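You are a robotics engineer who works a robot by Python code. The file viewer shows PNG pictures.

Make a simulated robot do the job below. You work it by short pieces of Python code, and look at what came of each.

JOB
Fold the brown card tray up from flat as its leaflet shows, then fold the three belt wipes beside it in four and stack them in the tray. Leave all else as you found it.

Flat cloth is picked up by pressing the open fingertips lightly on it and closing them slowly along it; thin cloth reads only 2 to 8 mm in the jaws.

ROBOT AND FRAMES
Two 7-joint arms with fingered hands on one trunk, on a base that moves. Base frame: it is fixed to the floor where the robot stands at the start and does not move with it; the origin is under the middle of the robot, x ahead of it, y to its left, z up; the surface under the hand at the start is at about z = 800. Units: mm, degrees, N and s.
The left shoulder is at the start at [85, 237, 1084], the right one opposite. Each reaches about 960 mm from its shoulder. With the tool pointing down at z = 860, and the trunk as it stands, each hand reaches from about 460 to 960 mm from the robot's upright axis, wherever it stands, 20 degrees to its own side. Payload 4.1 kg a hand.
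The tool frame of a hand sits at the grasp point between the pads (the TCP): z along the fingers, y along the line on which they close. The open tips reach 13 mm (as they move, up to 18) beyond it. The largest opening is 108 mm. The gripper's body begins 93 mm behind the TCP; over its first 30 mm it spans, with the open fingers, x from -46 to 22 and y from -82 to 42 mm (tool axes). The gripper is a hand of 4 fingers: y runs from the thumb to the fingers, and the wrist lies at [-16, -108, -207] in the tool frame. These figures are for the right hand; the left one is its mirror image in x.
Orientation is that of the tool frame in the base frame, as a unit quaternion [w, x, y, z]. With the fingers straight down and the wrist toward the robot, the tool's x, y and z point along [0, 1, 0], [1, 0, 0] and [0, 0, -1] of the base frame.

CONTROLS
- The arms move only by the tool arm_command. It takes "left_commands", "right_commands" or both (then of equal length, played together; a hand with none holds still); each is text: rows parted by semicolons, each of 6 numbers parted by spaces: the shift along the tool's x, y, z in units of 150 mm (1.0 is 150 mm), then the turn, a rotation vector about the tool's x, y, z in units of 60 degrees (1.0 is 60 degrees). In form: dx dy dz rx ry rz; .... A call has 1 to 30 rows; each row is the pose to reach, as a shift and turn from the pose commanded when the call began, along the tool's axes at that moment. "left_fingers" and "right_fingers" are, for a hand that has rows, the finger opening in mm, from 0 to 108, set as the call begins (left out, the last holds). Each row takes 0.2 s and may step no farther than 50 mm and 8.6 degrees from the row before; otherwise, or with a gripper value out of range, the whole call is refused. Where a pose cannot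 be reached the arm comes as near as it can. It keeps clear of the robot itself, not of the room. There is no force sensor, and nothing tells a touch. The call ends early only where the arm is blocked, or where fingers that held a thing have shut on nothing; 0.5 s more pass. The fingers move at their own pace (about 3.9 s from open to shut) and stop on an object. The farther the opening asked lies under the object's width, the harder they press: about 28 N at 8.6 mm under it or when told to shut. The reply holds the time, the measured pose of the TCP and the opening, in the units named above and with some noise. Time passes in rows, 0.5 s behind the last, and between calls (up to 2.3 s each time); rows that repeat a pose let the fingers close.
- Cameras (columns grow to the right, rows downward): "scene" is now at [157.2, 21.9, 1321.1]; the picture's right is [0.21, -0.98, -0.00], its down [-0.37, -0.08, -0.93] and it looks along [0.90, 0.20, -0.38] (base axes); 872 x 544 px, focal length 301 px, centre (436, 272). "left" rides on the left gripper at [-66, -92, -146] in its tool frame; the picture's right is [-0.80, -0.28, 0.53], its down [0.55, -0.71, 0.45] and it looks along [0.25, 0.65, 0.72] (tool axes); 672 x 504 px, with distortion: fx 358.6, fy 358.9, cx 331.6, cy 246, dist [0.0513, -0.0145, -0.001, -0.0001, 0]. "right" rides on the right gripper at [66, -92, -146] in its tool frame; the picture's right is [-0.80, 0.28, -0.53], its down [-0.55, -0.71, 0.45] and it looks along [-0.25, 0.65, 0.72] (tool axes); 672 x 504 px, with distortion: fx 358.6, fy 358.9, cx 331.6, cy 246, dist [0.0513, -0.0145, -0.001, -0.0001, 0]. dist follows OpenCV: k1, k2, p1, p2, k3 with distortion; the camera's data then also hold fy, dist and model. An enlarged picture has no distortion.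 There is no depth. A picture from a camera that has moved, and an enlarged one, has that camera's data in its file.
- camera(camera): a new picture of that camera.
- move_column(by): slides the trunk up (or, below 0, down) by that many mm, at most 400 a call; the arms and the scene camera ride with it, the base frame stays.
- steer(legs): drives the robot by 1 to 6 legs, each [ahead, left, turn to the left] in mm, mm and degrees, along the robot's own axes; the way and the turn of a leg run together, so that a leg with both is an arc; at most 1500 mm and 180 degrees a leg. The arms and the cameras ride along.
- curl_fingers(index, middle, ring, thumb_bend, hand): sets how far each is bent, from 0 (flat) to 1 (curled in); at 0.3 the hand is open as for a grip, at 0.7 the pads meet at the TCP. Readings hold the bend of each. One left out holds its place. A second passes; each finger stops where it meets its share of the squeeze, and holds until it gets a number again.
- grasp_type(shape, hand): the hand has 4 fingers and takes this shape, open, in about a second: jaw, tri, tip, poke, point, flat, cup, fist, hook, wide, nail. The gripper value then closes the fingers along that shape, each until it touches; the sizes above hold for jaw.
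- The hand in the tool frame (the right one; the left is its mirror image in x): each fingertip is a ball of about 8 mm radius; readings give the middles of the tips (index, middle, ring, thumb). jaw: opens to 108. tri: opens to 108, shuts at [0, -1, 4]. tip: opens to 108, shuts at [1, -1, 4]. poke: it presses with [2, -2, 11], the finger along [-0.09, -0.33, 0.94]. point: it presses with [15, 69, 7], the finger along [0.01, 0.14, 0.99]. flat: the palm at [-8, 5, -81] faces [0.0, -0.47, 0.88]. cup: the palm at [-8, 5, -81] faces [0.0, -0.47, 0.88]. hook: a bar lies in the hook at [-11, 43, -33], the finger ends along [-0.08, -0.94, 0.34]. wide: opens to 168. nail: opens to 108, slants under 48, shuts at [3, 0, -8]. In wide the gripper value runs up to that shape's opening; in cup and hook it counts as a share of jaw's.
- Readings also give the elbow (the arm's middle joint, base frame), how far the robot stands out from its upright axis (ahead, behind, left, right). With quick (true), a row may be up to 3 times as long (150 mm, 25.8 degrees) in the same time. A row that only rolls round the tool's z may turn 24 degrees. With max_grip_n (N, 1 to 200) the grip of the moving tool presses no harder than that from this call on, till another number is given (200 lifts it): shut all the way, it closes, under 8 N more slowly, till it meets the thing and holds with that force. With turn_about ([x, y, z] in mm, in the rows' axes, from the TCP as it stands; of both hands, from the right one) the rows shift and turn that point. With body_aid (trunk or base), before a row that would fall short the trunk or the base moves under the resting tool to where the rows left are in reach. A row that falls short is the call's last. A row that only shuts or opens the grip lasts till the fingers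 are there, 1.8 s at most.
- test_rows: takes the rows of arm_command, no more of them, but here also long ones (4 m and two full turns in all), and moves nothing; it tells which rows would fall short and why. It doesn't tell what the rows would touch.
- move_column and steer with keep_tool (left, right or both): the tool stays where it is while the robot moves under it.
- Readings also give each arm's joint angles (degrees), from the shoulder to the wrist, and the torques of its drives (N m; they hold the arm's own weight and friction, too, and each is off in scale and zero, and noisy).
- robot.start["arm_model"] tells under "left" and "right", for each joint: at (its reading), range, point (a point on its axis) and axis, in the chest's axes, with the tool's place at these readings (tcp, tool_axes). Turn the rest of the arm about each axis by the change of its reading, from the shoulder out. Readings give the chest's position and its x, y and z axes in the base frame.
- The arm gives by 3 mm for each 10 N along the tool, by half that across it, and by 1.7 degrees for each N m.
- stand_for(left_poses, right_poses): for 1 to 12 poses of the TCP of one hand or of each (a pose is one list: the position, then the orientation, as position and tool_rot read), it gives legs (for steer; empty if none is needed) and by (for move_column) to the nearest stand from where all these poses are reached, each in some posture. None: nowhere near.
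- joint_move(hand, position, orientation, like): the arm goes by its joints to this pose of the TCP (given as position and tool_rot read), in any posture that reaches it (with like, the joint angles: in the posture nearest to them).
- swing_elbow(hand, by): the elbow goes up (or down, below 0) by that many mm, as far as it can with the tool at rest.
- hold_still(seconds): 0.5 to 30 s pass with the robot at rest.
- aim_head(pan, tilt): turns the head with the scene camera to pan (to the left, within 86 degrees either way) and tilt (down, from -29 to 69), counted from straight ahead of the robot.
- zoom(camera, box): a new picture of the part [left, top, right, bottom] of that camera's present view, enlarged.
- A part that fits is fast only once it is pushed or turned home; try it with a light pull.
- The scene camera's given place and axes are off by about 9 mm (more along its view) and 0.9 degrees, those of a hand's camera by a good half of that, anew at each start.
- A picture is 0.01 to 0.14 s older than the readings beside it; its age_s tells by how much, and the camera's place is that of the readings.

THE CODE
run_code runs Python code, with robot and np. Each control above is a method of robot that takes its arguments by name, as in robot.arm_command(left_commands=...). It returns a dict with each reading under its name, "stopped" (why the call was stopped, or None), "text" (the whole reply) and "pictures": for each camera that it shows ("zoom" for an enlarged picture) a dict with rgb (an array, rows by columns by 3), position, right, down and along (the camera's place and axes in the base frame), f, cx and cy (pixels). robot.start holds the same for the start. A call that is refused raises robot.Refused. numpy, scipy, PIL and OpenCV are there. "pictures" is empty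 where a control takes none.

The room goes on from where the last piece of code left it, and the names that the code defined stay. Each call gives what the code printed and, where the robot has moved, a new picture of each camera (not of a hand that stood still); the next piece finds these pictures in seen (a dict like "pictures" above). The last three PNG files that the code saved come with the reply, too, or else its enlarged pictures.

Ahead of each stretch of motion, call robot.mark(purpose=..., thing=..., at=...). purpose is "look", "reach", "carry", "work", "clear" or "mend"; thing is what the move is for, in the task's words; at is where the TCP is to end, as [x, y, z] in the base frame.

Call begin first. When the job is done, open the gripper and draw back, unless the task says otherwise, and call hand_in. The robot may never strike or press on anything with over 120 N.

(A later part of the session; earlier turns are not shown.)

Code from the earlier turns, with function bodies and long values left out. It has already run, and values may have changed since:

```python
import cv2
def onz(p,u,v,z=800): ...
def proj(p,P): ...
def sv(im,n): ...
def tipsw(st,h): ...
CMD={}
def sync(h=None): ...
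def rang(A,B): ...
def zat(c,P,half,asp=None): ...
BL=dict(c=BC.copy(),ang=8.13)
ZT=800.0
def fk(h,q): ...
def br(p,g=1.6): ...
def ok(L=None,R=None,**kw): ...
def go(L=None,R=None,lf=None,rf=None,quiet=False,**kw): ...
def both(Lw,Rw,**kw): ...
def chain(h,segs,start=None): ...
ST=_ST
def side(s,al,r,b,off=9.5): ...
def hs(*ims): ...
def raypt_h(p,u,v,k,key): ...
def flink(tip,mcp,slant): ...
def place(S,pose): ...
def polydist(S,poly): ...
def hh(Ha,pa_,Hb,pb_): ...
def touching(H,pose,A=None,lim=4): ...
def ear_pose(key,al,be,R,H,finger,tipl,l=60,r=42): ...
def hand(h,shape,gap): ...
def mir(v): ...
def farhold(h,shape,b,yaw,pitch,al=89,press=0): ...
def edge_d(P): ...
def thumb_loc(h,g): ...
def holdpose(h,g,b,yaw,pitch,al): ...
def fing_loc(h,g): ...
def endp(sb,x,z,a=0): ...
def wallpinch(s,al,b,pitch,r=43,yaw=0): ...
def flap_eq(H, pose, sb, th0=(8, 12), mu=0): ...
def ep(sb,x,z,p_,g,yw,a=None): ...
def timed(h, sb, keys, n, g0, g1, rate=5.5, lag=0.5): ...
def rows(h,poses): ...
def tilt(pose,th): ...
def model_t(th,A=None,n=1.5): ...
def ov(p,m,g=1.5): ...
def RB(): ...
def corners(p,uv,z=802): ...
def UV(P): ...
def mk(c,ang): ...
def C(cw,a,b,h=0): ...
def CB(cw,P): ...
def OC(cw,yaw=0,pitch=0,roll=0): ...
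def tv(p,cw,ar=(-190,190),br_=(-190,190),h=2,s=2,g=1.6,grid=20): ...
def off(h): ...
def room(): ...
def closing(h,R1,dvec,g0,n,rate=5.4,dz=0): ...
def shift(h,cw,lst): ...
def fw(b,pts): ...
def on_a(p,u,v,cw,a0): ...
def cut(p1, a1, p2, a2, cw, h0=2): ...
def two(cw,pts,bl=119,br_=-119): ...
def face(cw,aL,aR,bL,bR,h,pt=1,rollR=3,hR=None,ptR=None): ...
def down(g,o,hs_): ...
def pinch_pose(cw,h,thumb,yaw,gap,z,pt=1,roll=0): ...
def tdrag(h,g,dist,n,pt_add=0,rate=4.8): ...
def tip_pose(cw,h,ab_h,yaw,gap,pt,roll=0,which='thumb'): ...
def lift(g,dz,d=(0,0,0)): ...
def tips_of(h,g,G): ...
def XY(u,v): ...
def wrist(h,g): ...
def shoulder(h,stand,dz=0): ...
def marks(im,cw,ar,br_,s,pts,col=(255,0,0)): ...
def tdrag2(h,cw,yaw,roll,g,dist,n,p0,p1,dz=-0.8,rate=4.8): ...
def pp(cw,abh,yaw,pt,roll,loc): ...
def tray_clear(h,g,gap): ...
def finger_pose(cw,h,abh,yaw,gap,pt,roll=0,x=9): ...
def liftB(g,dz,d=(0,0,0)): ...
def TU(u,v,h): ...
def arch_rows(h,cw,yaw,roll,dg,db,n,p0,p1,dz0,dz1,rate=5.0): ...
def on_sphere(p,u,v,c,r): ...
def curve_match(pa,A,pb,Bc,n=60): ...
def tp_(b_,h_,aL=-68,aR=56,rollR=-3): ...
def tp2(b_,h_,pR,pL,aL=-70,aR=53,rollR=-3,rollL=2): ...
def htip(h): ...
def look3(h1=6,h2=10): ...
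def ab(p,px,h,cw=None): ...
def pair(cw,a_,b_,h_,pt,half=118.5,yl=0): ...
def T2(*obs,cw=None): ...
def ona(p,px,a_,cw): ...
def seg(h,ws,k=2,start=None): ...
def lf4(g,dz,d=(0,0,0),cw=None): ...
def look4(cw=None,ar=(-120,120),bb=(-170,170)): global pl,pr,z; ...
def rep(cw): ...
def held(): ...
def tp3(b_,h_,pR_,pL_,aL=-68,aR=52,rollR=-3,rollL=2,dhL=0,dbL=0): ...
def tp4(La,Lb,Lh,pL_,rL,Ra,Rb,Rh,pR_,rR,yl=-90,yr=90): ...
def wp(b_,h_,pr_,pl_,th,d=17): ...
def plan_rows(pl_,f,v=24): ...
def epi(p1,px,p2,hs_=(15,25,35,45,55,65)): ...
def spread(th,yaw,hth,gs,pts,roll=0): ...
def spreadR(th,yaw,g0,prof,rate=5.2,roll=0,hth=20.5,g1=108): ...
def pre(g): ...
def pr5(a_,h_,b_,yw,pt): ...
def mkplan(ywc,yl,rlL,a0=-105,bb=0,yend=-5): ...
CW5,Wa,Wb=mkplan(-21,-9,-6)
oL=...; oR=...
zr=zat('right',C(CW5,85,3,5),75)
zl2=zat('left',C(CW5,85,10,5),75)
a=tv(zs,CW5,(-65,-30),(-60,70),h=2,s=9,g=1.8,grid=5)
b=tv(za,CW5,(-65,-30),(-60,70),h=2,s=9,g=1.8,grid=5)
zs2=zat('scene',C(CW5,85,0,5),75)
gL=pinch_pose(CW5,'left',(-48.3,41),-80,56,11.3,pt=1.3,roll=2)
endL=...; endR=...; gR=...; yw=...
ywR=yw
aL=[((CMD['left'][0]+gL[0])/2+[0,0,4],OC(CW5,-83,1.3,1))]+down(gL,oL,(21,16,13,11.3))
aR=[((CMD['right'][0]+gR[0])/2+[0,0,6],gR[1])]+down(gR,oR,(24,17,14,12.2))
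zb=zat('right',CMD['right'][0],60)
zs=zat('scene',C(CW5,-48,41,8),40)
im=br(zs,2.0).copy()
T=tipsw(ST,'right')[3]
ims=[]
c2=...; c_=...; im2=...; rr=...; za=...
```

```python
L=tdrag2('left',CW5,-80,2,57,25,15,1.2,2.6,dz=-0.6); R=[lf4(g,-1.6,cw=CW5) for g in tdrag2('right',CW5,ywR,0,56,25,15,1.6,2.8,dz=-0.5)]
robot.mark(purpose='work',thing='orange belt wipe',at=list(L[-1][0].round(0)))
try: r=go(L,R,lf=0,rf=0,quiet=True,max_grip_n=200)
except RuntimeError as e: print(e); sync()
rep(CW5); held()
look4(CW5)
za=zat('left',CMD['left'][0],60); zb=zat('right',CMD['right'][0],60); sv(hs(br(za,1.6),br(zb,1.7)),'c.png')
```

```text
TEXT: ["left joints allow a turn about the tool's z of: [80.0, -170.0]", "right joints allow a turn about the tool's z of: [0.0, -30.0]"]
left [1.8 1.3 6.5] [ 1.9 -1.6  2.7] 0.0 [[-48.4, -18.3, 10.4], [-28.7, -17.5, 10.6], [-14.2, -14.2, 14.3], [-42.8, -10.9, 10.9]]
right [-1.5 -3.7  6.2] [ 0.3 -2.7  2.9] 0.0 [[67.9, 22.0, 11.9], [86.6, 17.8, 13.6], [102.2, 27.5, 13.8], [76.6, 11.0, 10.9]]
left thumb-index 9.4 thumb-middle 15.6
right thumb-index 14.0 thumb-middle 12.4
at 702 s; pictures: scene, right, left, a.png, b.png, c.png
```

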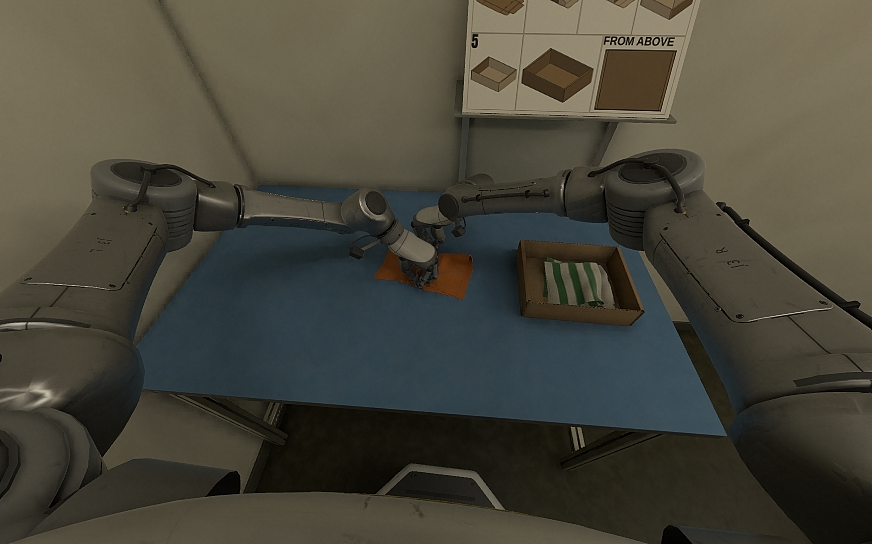

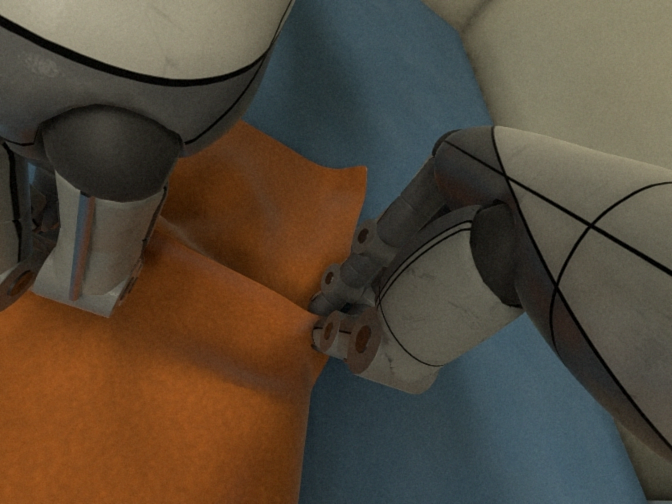

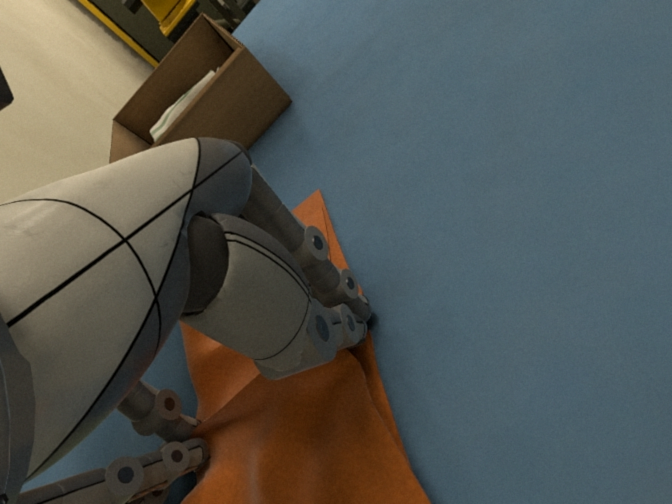

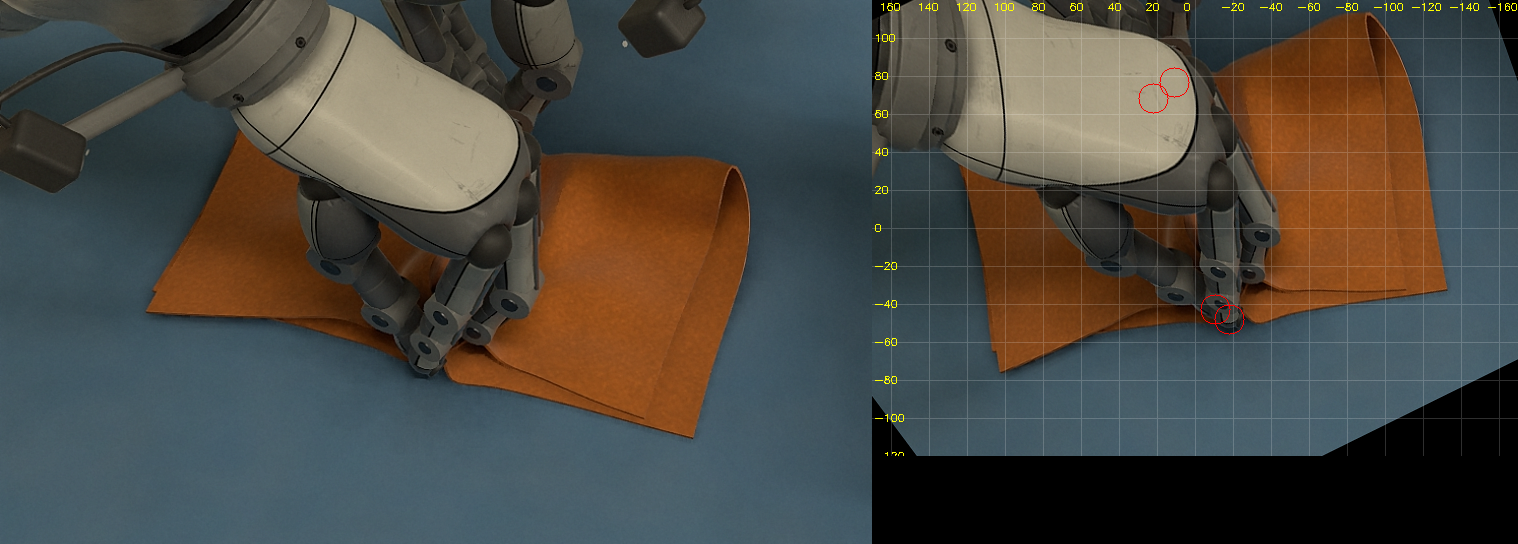

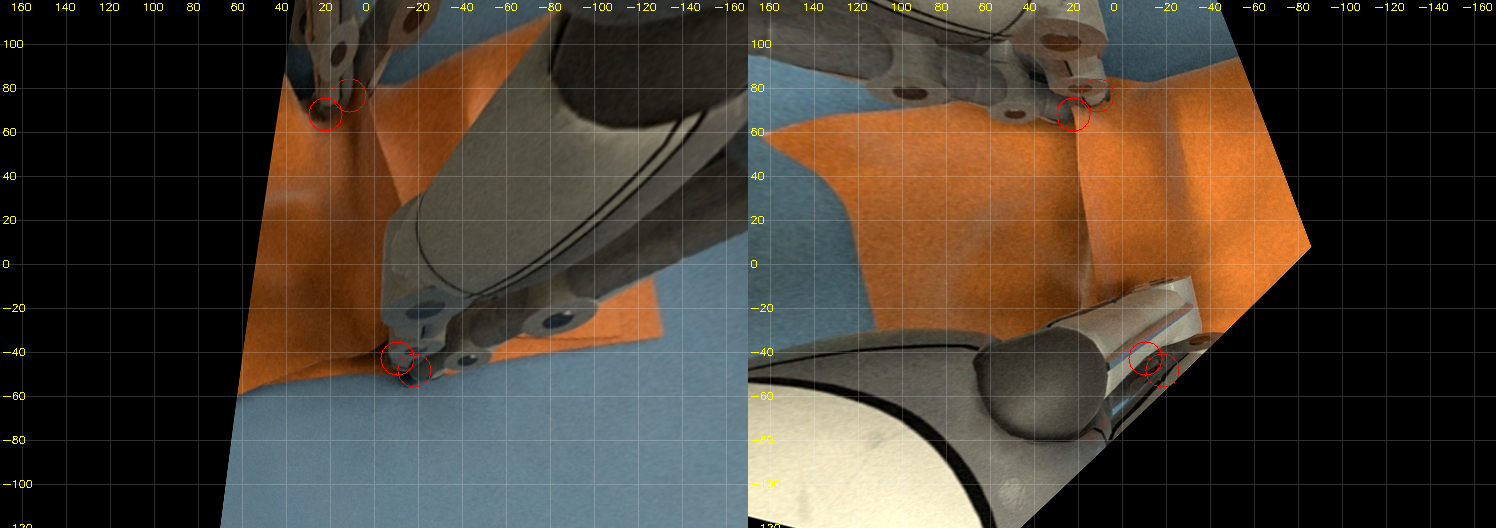

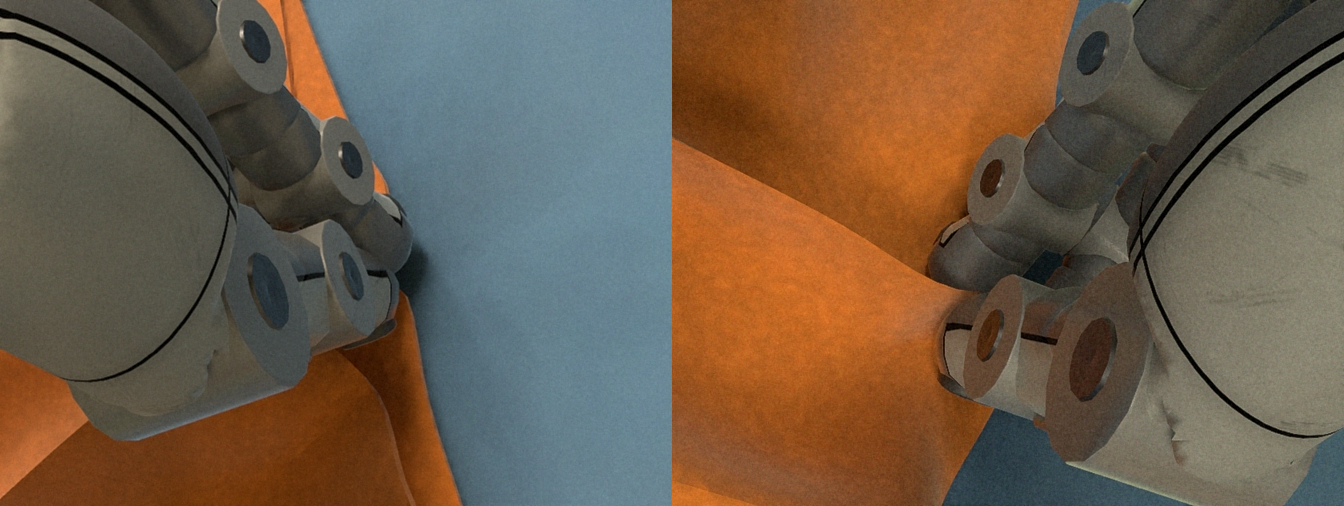

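```python
zs=zat('scene',C(CW5,-40,-15,12),55); za=zat('left',C(CW5,-38,-12,14),45)
sv(hs(br(zs,2.2),br(za,1.9)),'a.png'); print(ST['left_fingertips'],ST['right_fingertips'],ST['left_bend'])
zr=zat('right',C(CW5,-20,-10,14),70); sv(br(zr,2.0),'b.png')
```

```text
[[-8.0, -3.1, 2.5], [11.5, -0.6, 3.2], [26.5, -1.3, 0.1], [-1.2, -9.5, 2.0]] [[7.5, -4.5, 1.3], [-10.8, -9.8, -0.7], [-27.0, -1.2, -0.5], [-0.4, -16.1, 1.8]] [0.72, 0.72, 0.72, 0.68]
at 702 s; pictures: a.png, b.png
```

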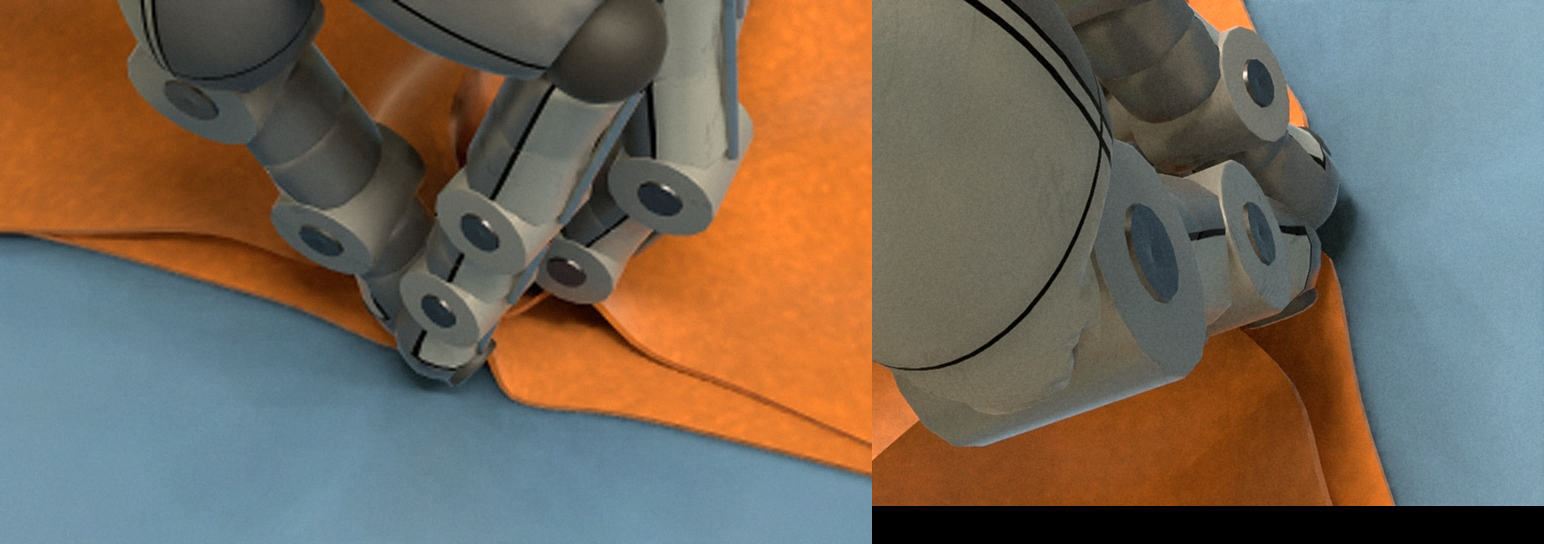

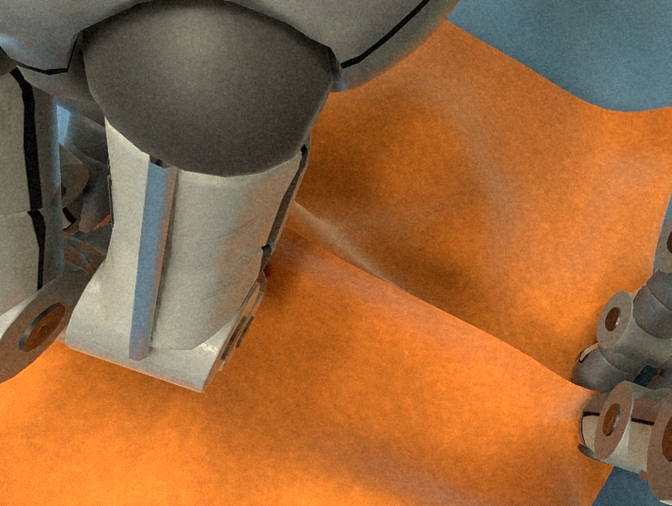

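```python
Lp=shift('left',CW5,[(0,0,4),(0,1,11),(0,2,20),(0,3,28),(0,3,32)]); Rp=shift('right',CW5,[(0,0,4),(0,-1,11),(0,-2,20),(0,-3,28),(0,-3,32)])
robot.mark(purpose='work',thing='orange belt wipe',at=list(Lp[-1][0].round(0)))
try: go(Lp,Rp,quiet=True)
except RuntimeError as e: print(e); sync()
held(); print(ST['left_fingertips'],ST['right_fingertips'])
zs=zat('scene',C(CW5,-35,-12,20),80); za=zat('left',C(CW5,-30,-8,25),75)
sv(hs(br(zs,2.0),br(za,1.8)),'a.png')
zr=zat('right',C(CW5,30,0,25),90); sv(br(zr,2.0),'b.png')
```

```text
TEXT: ["left joints allow a turn about the tool's z of: [80.0, -170.0]", "right joints allow a turn about the tool's z of: [0.0, -40.0]"]
left thumb-index 10.4 thumb-middle 13.9
right thumb-index 12.9 thumb-middle 11.9
[[-8.0, -3.1, 2.5], [9.5, -0.5, 3.4], [27.1, -0.1, 0.0], [-0.4, -10.2, 2.6]] [[7.7, -3.9, 2.0], [-10.8, -9.8, -0.7], [-27.3, 0.2, 0.0], [0.1, -14.3, 1.2]]
at 704 s; pictures: scene, right, left, a.png, b.png
```

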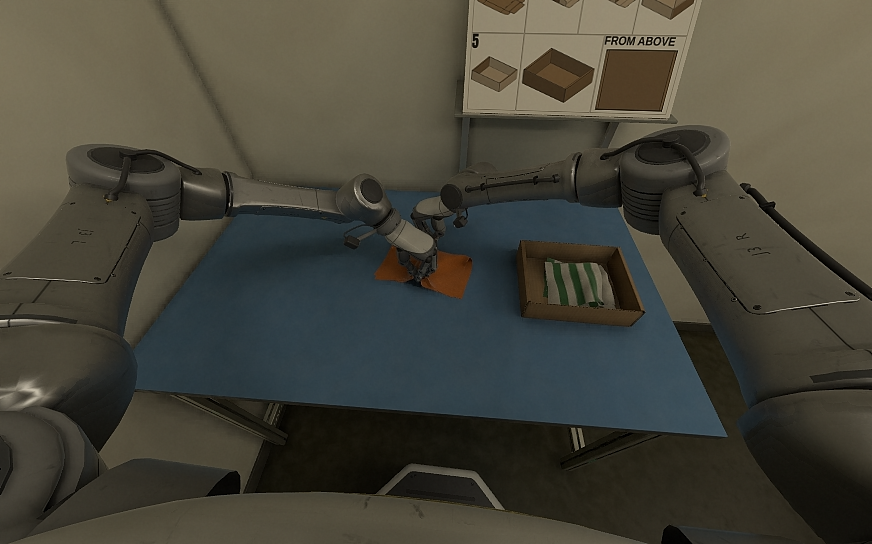

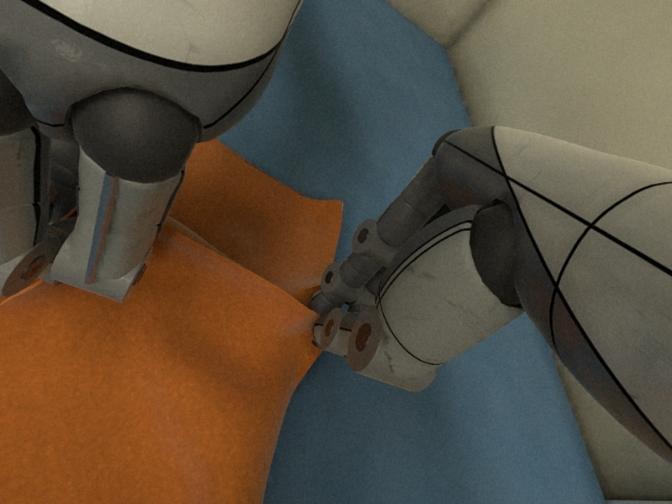

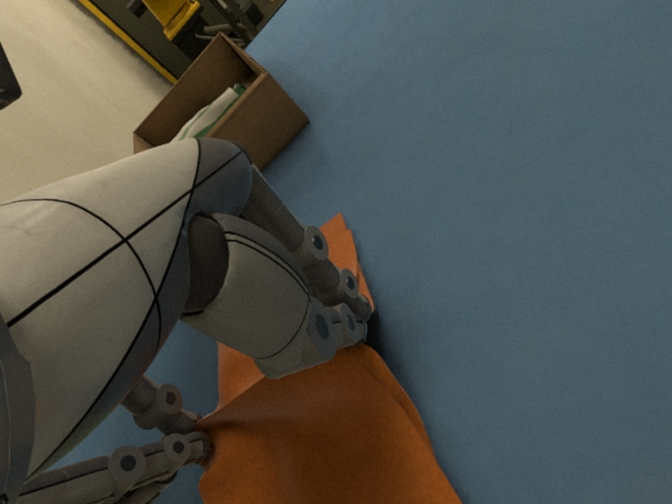

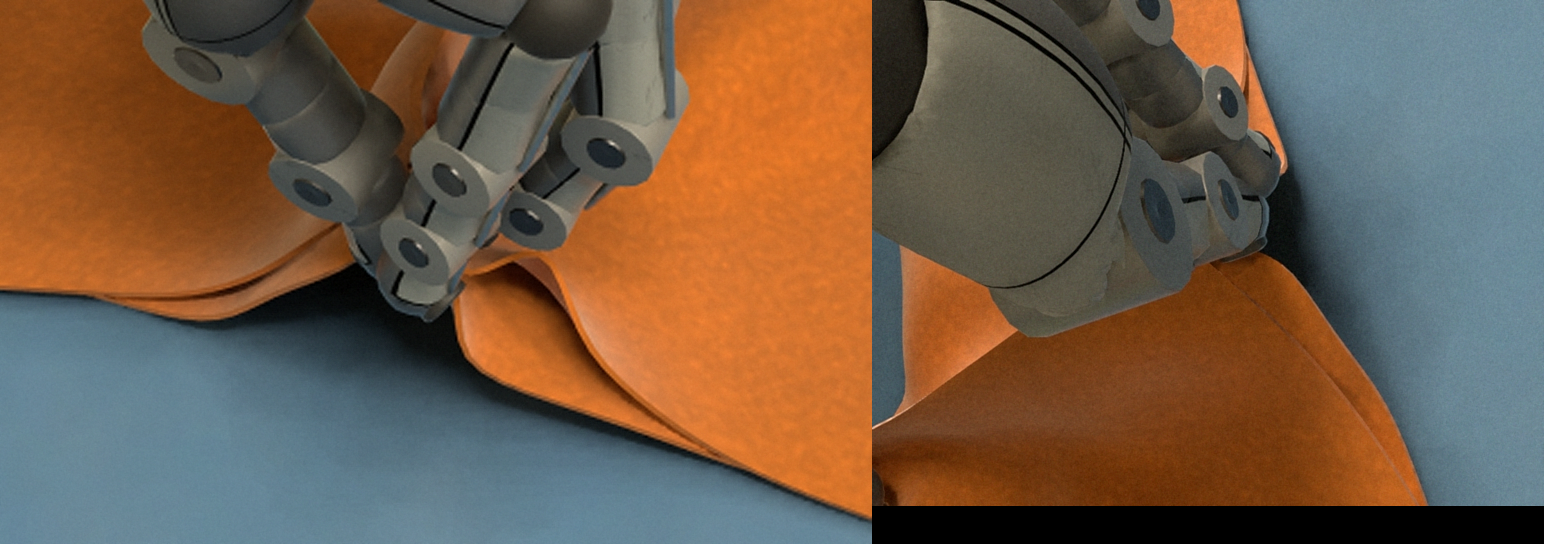

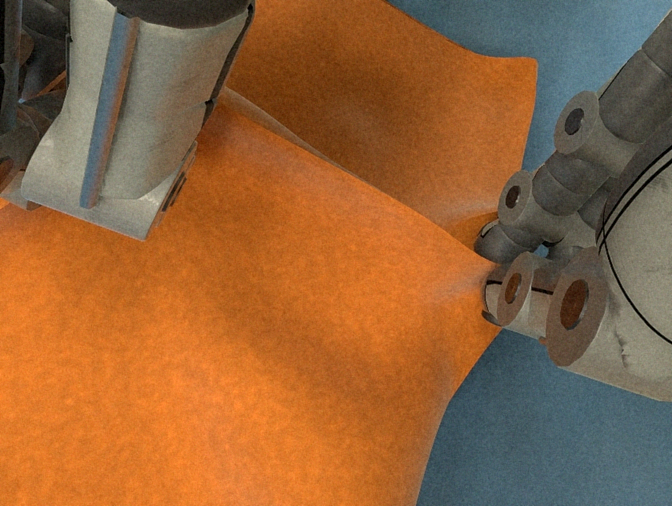

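```python
tl=np.array(ST['left_fingertips']); tr=np.array(ST['right_fingertips']); locL=(tl[3]+tl[1])/2; locR=(tr[3]+tr[0])/2
A=CB(BL,CMD['left'][0]+CMD['left'][1]@locL)[0]; Bq=CB(BL,CMD['right'][0]+CMD['right'][1]@locR)[0]; D=np.linalg.norm(A-Bq); m=(A+Bq)/2; lin=np.degrees(np.arctan2(*(Bq-A)[[1,0]]))
dA=CW5['ang']-BL['ang']; yl0=-80+dA-lin; yr0=ywR+dA-lin; print(A,Bq,D,m,lin,yl0,yr0)
def tp5(b_,h_,a_,ln,pr_,pl_,yl=-92,yr=84,dh=0,db=0,d=None,rl=2,rr=-2):
    d=d or D; e=np.array([np.cos(np.radians(ln)),np.sin(np.radians(ln))])*d/2
    return pp(BL,(a_-e[0],b_-e[1]+db,h_+dh),yl+ln,pl_,rl,locL),pp(BL,(a_+e[0],b_+e[1],h_),yr+ln,pr_,rr,locR)
W3=plan_rows([(m[1],m[2],m[0],lin,2.8,2.6,yl0,yr0),(m[1]-4,100,m[0]-10,lin*0.7,6,-2,yl0,yr0+1),(335,168,-5,0,16,-10,-92,84)],tp5,v=18)
Lp=[w[0] for w in W3]; Rp=[w[1] for w in W3]
print(len(Lp),ok(Lp,Rp),[round(hh(hand('left','jaw',0),a,hand('right','jaw',0),b)) for a,b in zip(Lp,Rp)], np.round(Lp[0][0]-CMD['left'][0],1),np.round(Rp[0][0]-CMD['right'][0],1))
robot.mark(purpose='work',thing='orange belt wipe',at=list(Rp[-1][0].round(0)))
try: go(Lp,Rp,quiet=True)
except RuntimeError as e: print(e); sync()
held(); room()
zs=zat('scene',C(BL,0,340,95),150); zl=zat('left',C(BL,0,350,100),120); zr=zat('right',C(BL,-10,335,100),130)
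sv(hs(br(zs,1.8),br(zl,1.9)),'a.png'); sv(br(zr,1.9),'c.png')
```

```text
[-22.9812536  370.38153741  39.62085119] [ 89.15953811 356.6315246   40.45737728] 112.98371473293334 [ 33.08914225 363.506531    40.03911423] -6.990363345867774 -93.85473012324981 80.14526987675019
9 (True, ['every row is in reach']) [39, 39, 39, 39, 39, 40, 42, 44, 45] [-0.8 -0.5 10.1] [-0.9 -0.   9.5]
TEXT: ["left joints allow a turn about the tool's z of: [80.0, -30.0]", "right joints allow a turn about the tool's z of: [10.0, -140.0]"]
left thumb-index 9.0 thumb-middle 13.8
right thumb-index 12.9 thumb-middle 11.8
elbows [[139.0, 908.0], [156.0, 157.0]] 1340.0 1243.0 stands out [720.0, 290.0, 480.0, 430.0]
at 708 s; pictures: scene, right, left, a.png, c.png
```

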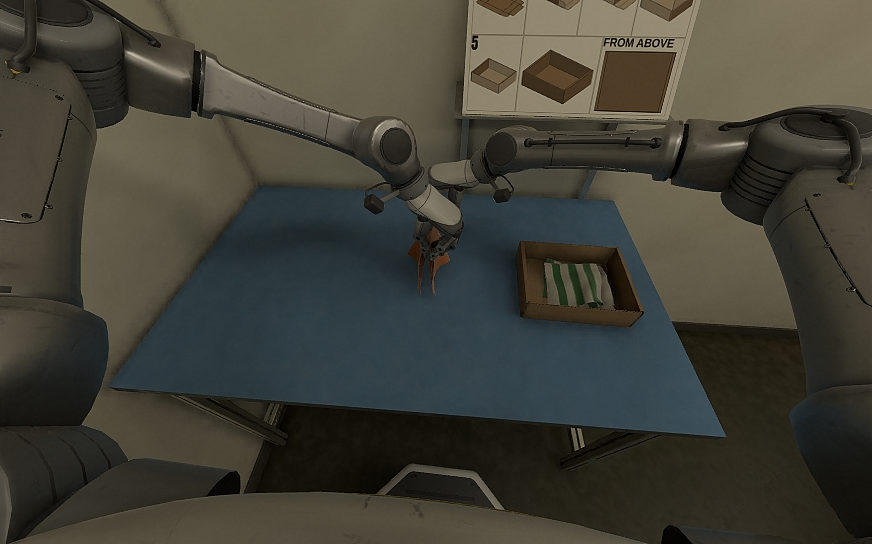

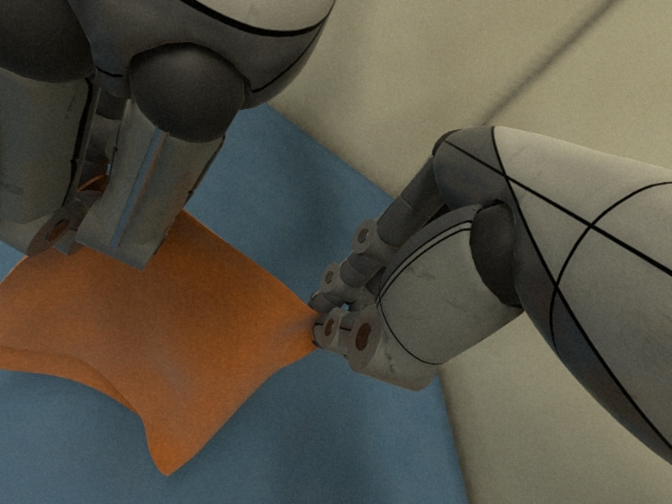

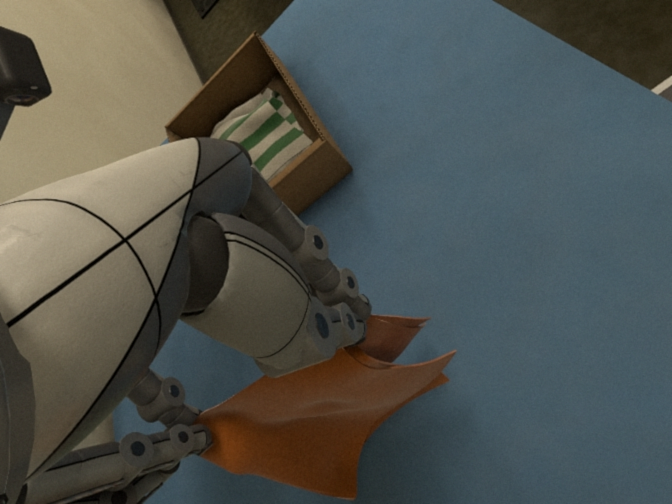

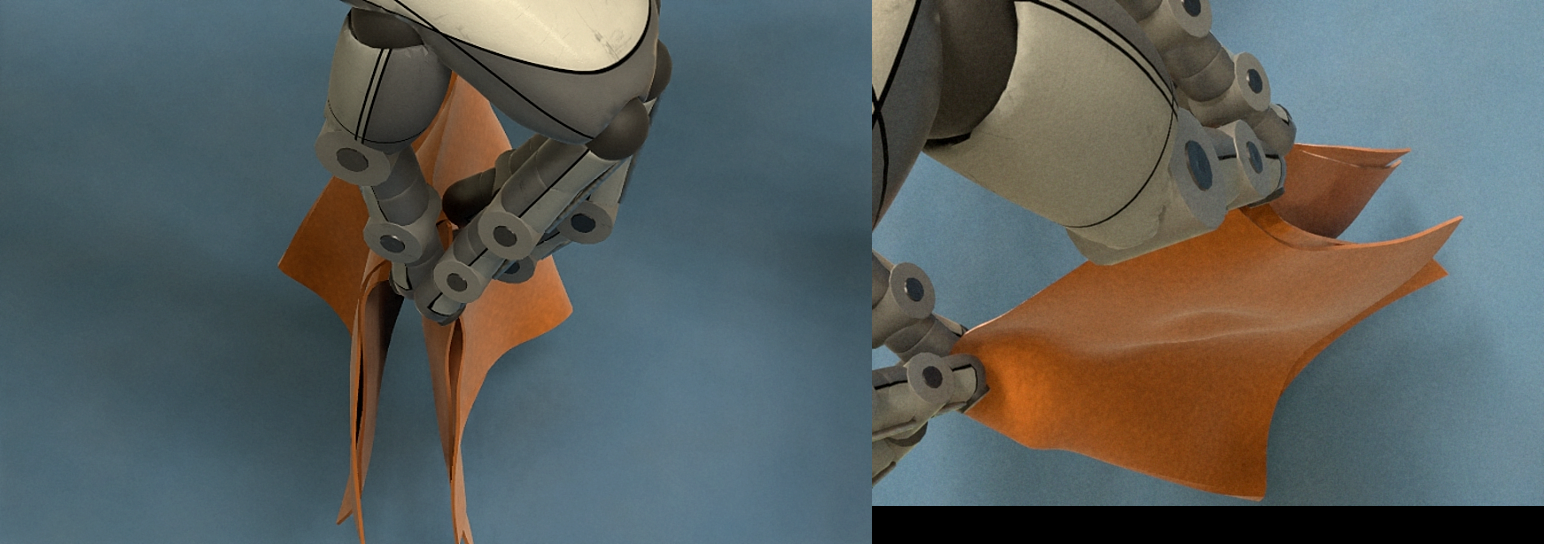

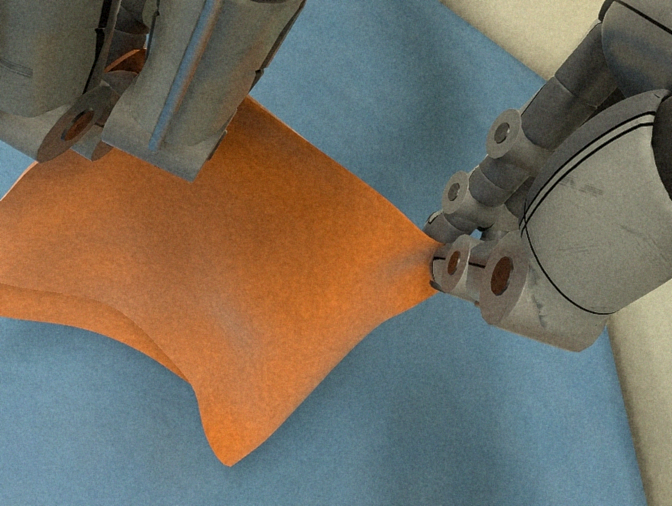

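```python
zs=zat('scene',C(BL,-10,338,80),160); zl=zat('left',C(BL,0,350,90),125); zr=zat('right',C(BL,-10,325,80),150)
sv(hs(br(zs,1.8),br(zl,1.9)),'a.png'); sv(br(zr,1.9),'c.png')
zs3=zat('scene',C(BL,0,-10,25),125); sv(br(zs3,1.7),'b.png')
```

```text
at 708 s; pictures: a.png, c.png, b.png
```

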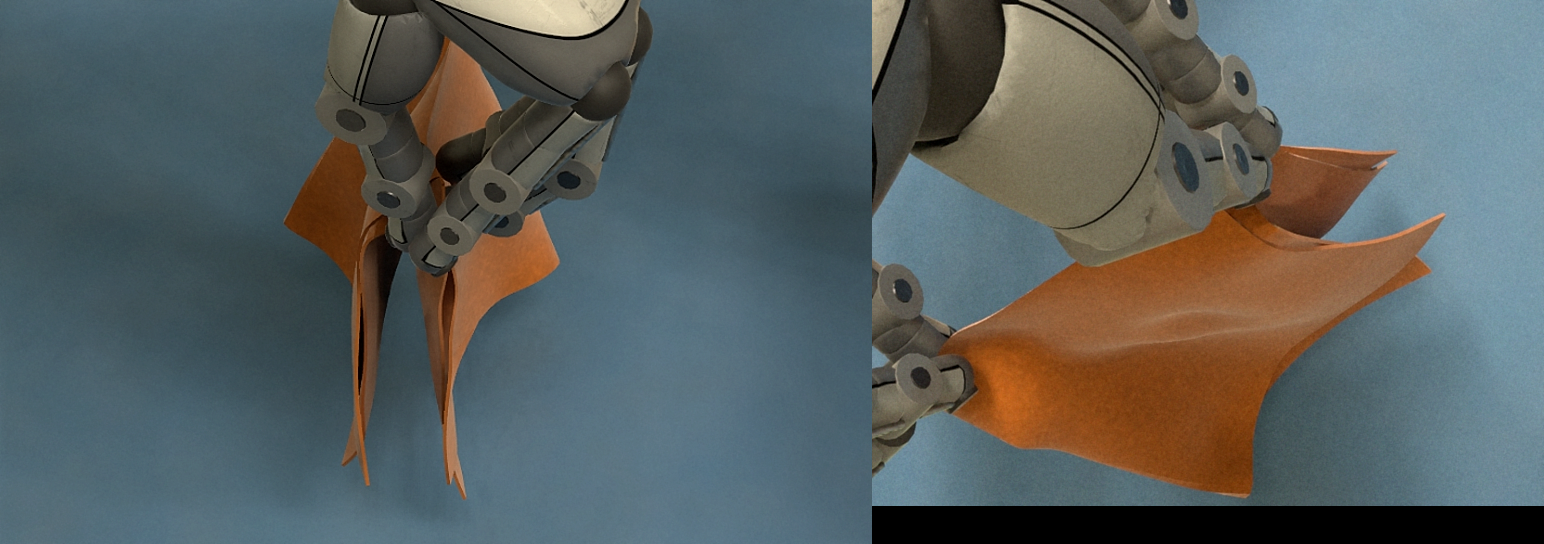

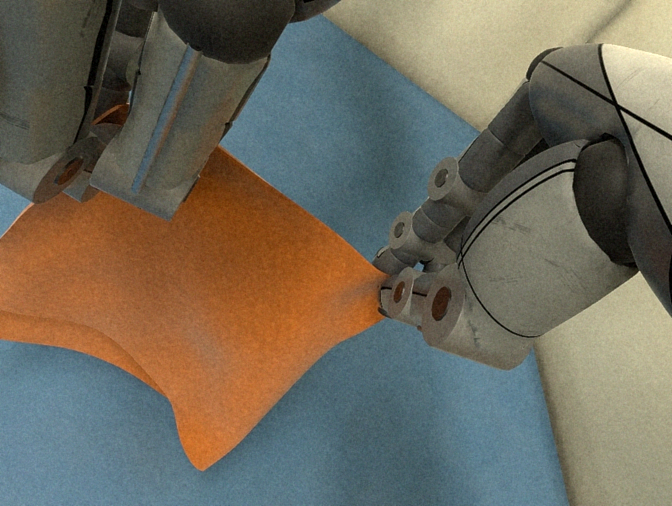

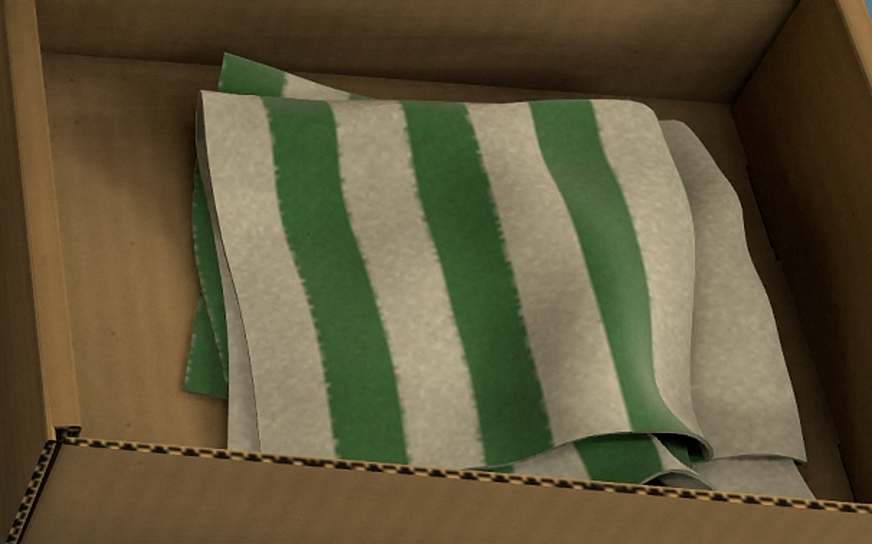

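```python
print('left crease end',T2((zs,284,222),(zl,1249-872,496),cw=BL),'right crease end',T2((zs,559,262),(zr,203,470),cw=BL))
print('left near outer',T2((zs,369,486),(zl,1445-872,214),cw=BL),'left near inner',T2((zs,342,465),(zl,1431-872,271),cw=BL))
print('right near',T2((zs,466,499),(zl,1395-872,152),cw=BL),T2((zs,448,486),(zl,1388-872,165),cw=BL))
zl3=zat('left',C(BL,0,-10,25),110); sv(hs(br(zs3,1.7),br(zl3,1.8)),'b.png')
for px in [(202,91),(403,101),(528,101),(594,100),(655,108)]:
    print(px,[ (h,proj(zl3,onz(zs3,*px,ZT+h))[0].round().tolist()) for h in (25,35,45)])
```

```text
left crease end ([27.4, 402.9, 62.2], [0.4, 0.4]) right crease end ([37.4, 295.7, 39.6], [0.5, 0.5])
left near outer ([-89.9, 354.4, 56.8], [0.4, 0.4]) left near inner ([-71.3, 367.1, 42.2], [0.1, 0.1])
right near ([-84.2, 321.4, 44.2], [1.3, 1.3]) ([-80.5, 326.8, 47.9], [0.5, 0.5])
(202, 91) [(25, [245.0, 499.0]), (35, [245.0, 476.0]), (45, [245.0, 452.0])]
(403, 101) [(25, [196.0, 378.0]), (35, [195.0, 356.0]), (45, [195.0, 333.0])]
(528, 101) [(25, [163.0, 315.0]), (35, [162.0, 293.0]), (45, [161.0, 270.0])]
(594, 100) [(25, [146.0, 284.0]), (35, [145.0, 262.0]), (45, [144.0, 239.0])]
(655, 108) [(25, [138.0, 251.0]), (35, [137.0, 229.0]), (45, [136.0, 207.0])]
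at 708 s; pictures: b.png
```

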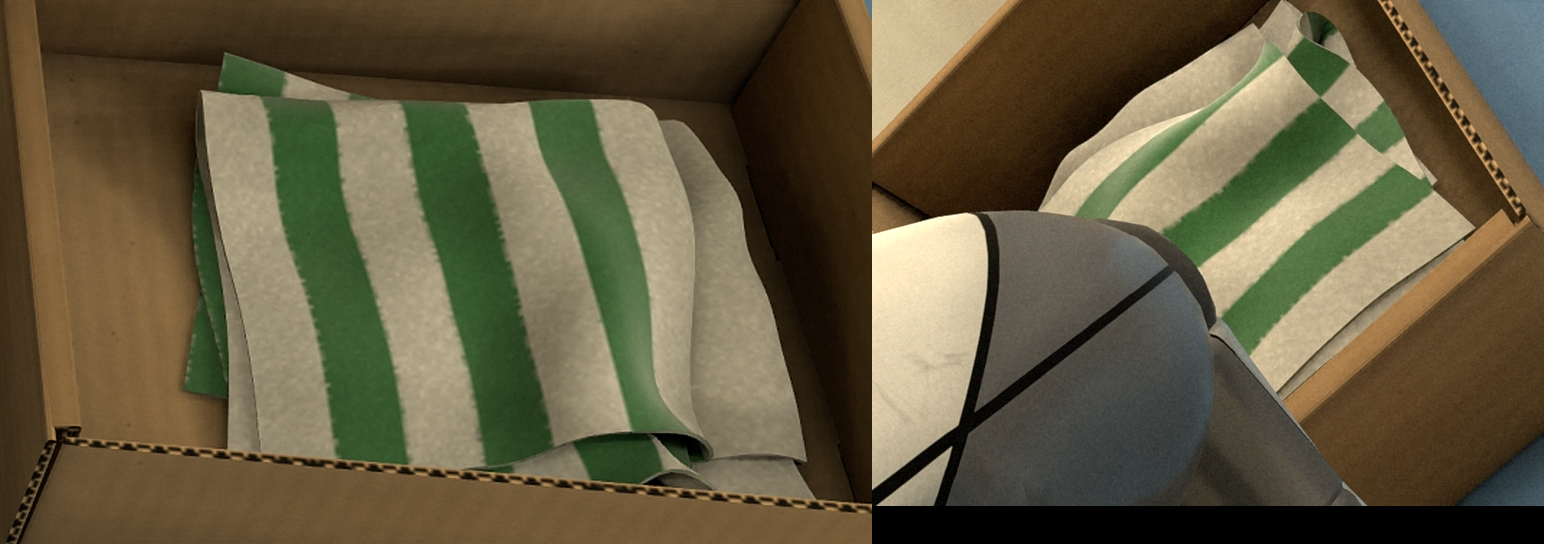

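```python
def wp5(b_,h_,pr_,pl_,a_,dh,db): return tp5(b_,h_,a_,0,pr_,pl_,-92,84,dh,db,d=np.sqrt(113.5**2-dh**2-db**2))
plan3=[(335,168,16,-10,-5,0,0),(275,158,28,-16,2,-16,0),(200,140,44,-25,4,-17,4),(130,126,50,-30,3,-13,10),(72,114,50,-30,1,-10,12),(20,99,40,-22,-1,-9,12),(-22,79,26,-12,-3,-9,12),(-52,59,12,-4,-4,-10,12),(-67,46,4,2,-4,-11,12)]
W2=plan_rows(plan3,wp5,v=19)
Lp=[w[0] for w in W2]; Rp=[w[1] for w in W2]
print(len(Lp),[round(max(rang(a[1],b[1]) for a,b in zip(P_[:-1],P_[1:])),1) for P_ in (Lp,Rp)],ok(Lp,Rp),min(hh(hand('left','jaw',0),a,hand('right','jaw',0),b) for a,b in zip(Lp,Rp)))
bad=not ok(Lp,Rp)[0]
for h,pth in (('left',Lp),('right',Rp)):
    cs=[tray_clear(h,g,0) for g in pth]; m_={k:min(c[k] for c in cs) for k in cs[0]}; print(h,m_,tray_clear(h,pth[-1],30)); bad|=min(m_.values())<5
robot.mark(purpose='carry',thing='orange belt wipe',at=list(Rp[-1][0].round(0)))
if not bad:
    go(L=Lp,R=Rp,quiet=True); held(); room()
    look3(30,30)
```

```text
24 [np.float64(4.3), np.float64(7.5)] (True, ['every row is in reach']) 47.08644042233945
left {'near': 10, 'far': 123, 'left': 27, 'right': 16, 'floor': 26} {'near': 10, 'far': 125, 'left': 116, 'right': 5, 'floor': 26}
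right {'near': 74, 'far': -1, 'left': 46, 'right': 24, 'floor': 36} {'near': 123, 'far': -2, 'left': 124, 'right': 15, 'floor': 35}
at 708 s; pictures: scene
```

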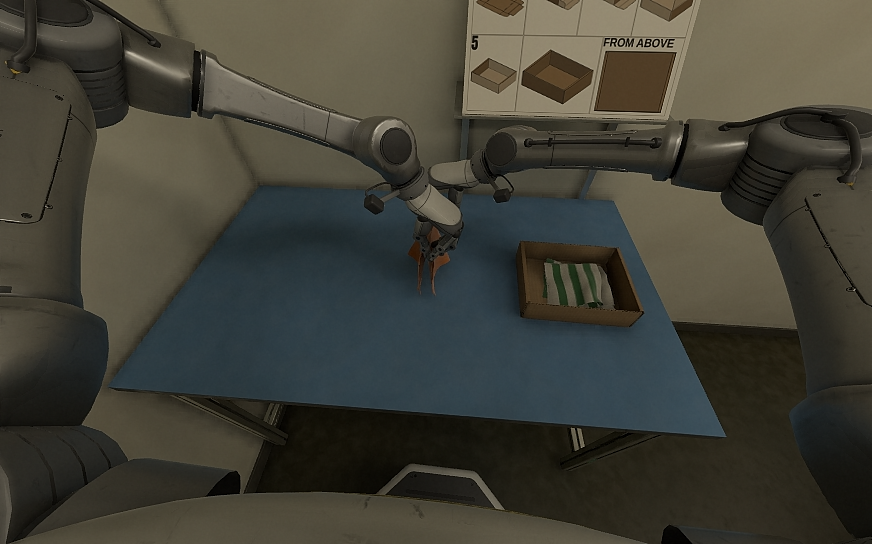

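```python
def wp5(b_,h_,pr_,pl_,a_,dh,db,yr,rr): return tp5(b_,h_,a_,0,pr_,pl_,-92,yr,dh,db,d=np.sqrt(113.5**2-dh**2-db**2),rr=rr)
plan3=[(335,168,16,-10,-5,0,0,84,-2),(275,158,28,-16,0,-16,0,85,-2),(200,140,44,-25,2,-17,4,86,-2),(130,126,50,-30,0,-13,10,87,-2),(72,114,50,-30,-3,-10,12,88,-3),(20,99,40,-22,-5,-9,12,90,-3),(-22,79,26,-12,-6,-9,12,91,-4),(-52,59,12,-4,-7,-10,12,92,-5),(-67,46,4,2,-7,-11,12,92,-5)]
W2=plan_rows(plan3,wp5,v=19)
Lp=[w[0] for w in W2]; Rp=[w[1] for w in W2]
print(ok(Lp,Rp))
for h,pth in (('left',Lp),('right',Rp)):
    cs=[tray_clear(h,g,0) for g in pth]; m_={k:min(c[k] for c in cs) for k in cs[0]}; print(h,m_,tray_clear(h,pth[-1],30))
zs=zat('scene',C(BL,0,0,40),175); zl=zat('left',C(BL,0,0,40),170)
sv(hs(*[tv(p,BL,(-120,120),(-140,140),h=66,s=2.7,g=1.7,grid=10) for p in (zs,zl)]),'a.png')
```

```text
(True, ['every row is in reach'])
left {'near': 7, 'far': 126, 'left': 27, 'right': 16, 'floor': 26} {'near': 7, 'far': 128, 'left': 117, 'right': 5, 'floor': 26}
right {'near': 77, 'far': 7, 'left': 46, 'right': 25, 'floor': 36} {'near': 124, 'far': 7, 'left': 124, 'right': 16, 'floor': 36}
at 708 s; pictures: scene, a.png
```

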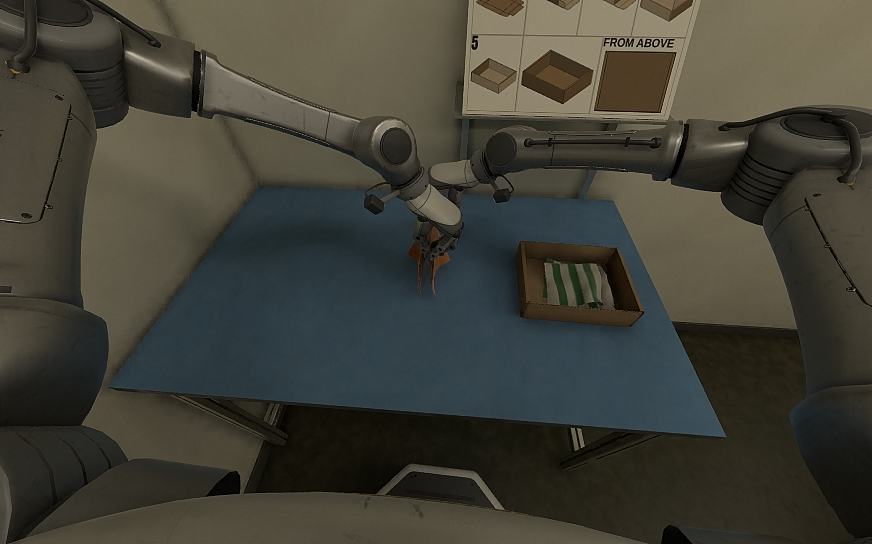

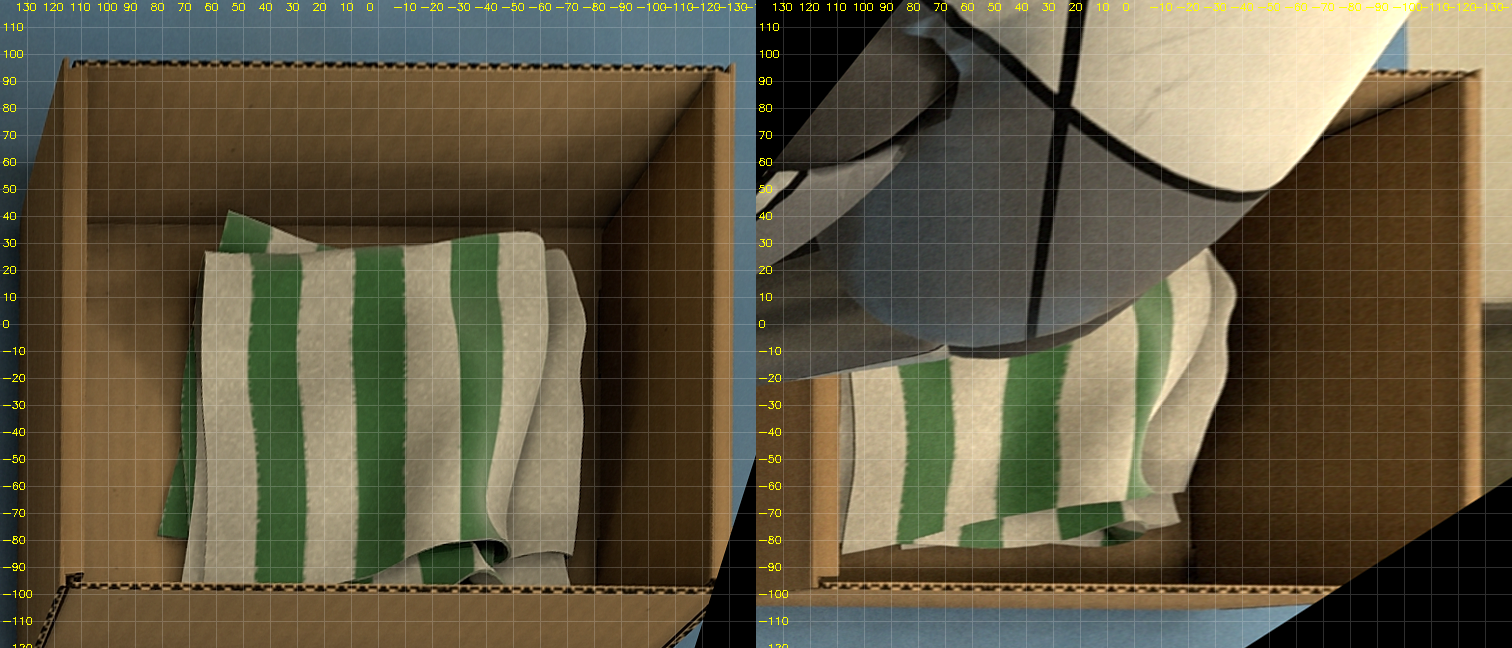

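```python
plan3[-3:]=[(-22,79,26,-12,-7,-9,12,91,-4),(-53,59,12,-4,-8,-10,12,92,-5),(-69,46,4,2,-8,-11,12,92,-5)]
W2=plan_rows(plan3,wp5,v=19); Lp=[w[0] for w in W2]; Rp=[w[1] for w in W2]
robot.mark(purpose='carry',thing='orange belt wipe',at=list(Rp[-1][0].round(0)))
try: go(L=Lp,R=Rp,quiet=True)
except RuntimeError as e: print(e); sync()
held(); room(); print(off('left'),off('right'))
look3(32,32)
```

```text
TEXT: ["left joints allow a turn about the tool's z of: [10.0, -20.0]", "right joints allow a turn about the tool's z of: [80.0, -120.0]"]
left thumb-index 9.0 thumb-middle 13.8
right thumb-index 12.6 thumb-middle 11.8
elbows [[139.0, 585.0], [28.0, 0.0]] 1141.0 1112.0 stands out [720.0, 290.0, 320.0, 590.0]
[ 0.5590477  -2.64955072  0.0756376 ] [-0.99344036 -2.03130477 -1.66389214]
at 713 s; pictures: scene, right, left, b.png, c.png
```

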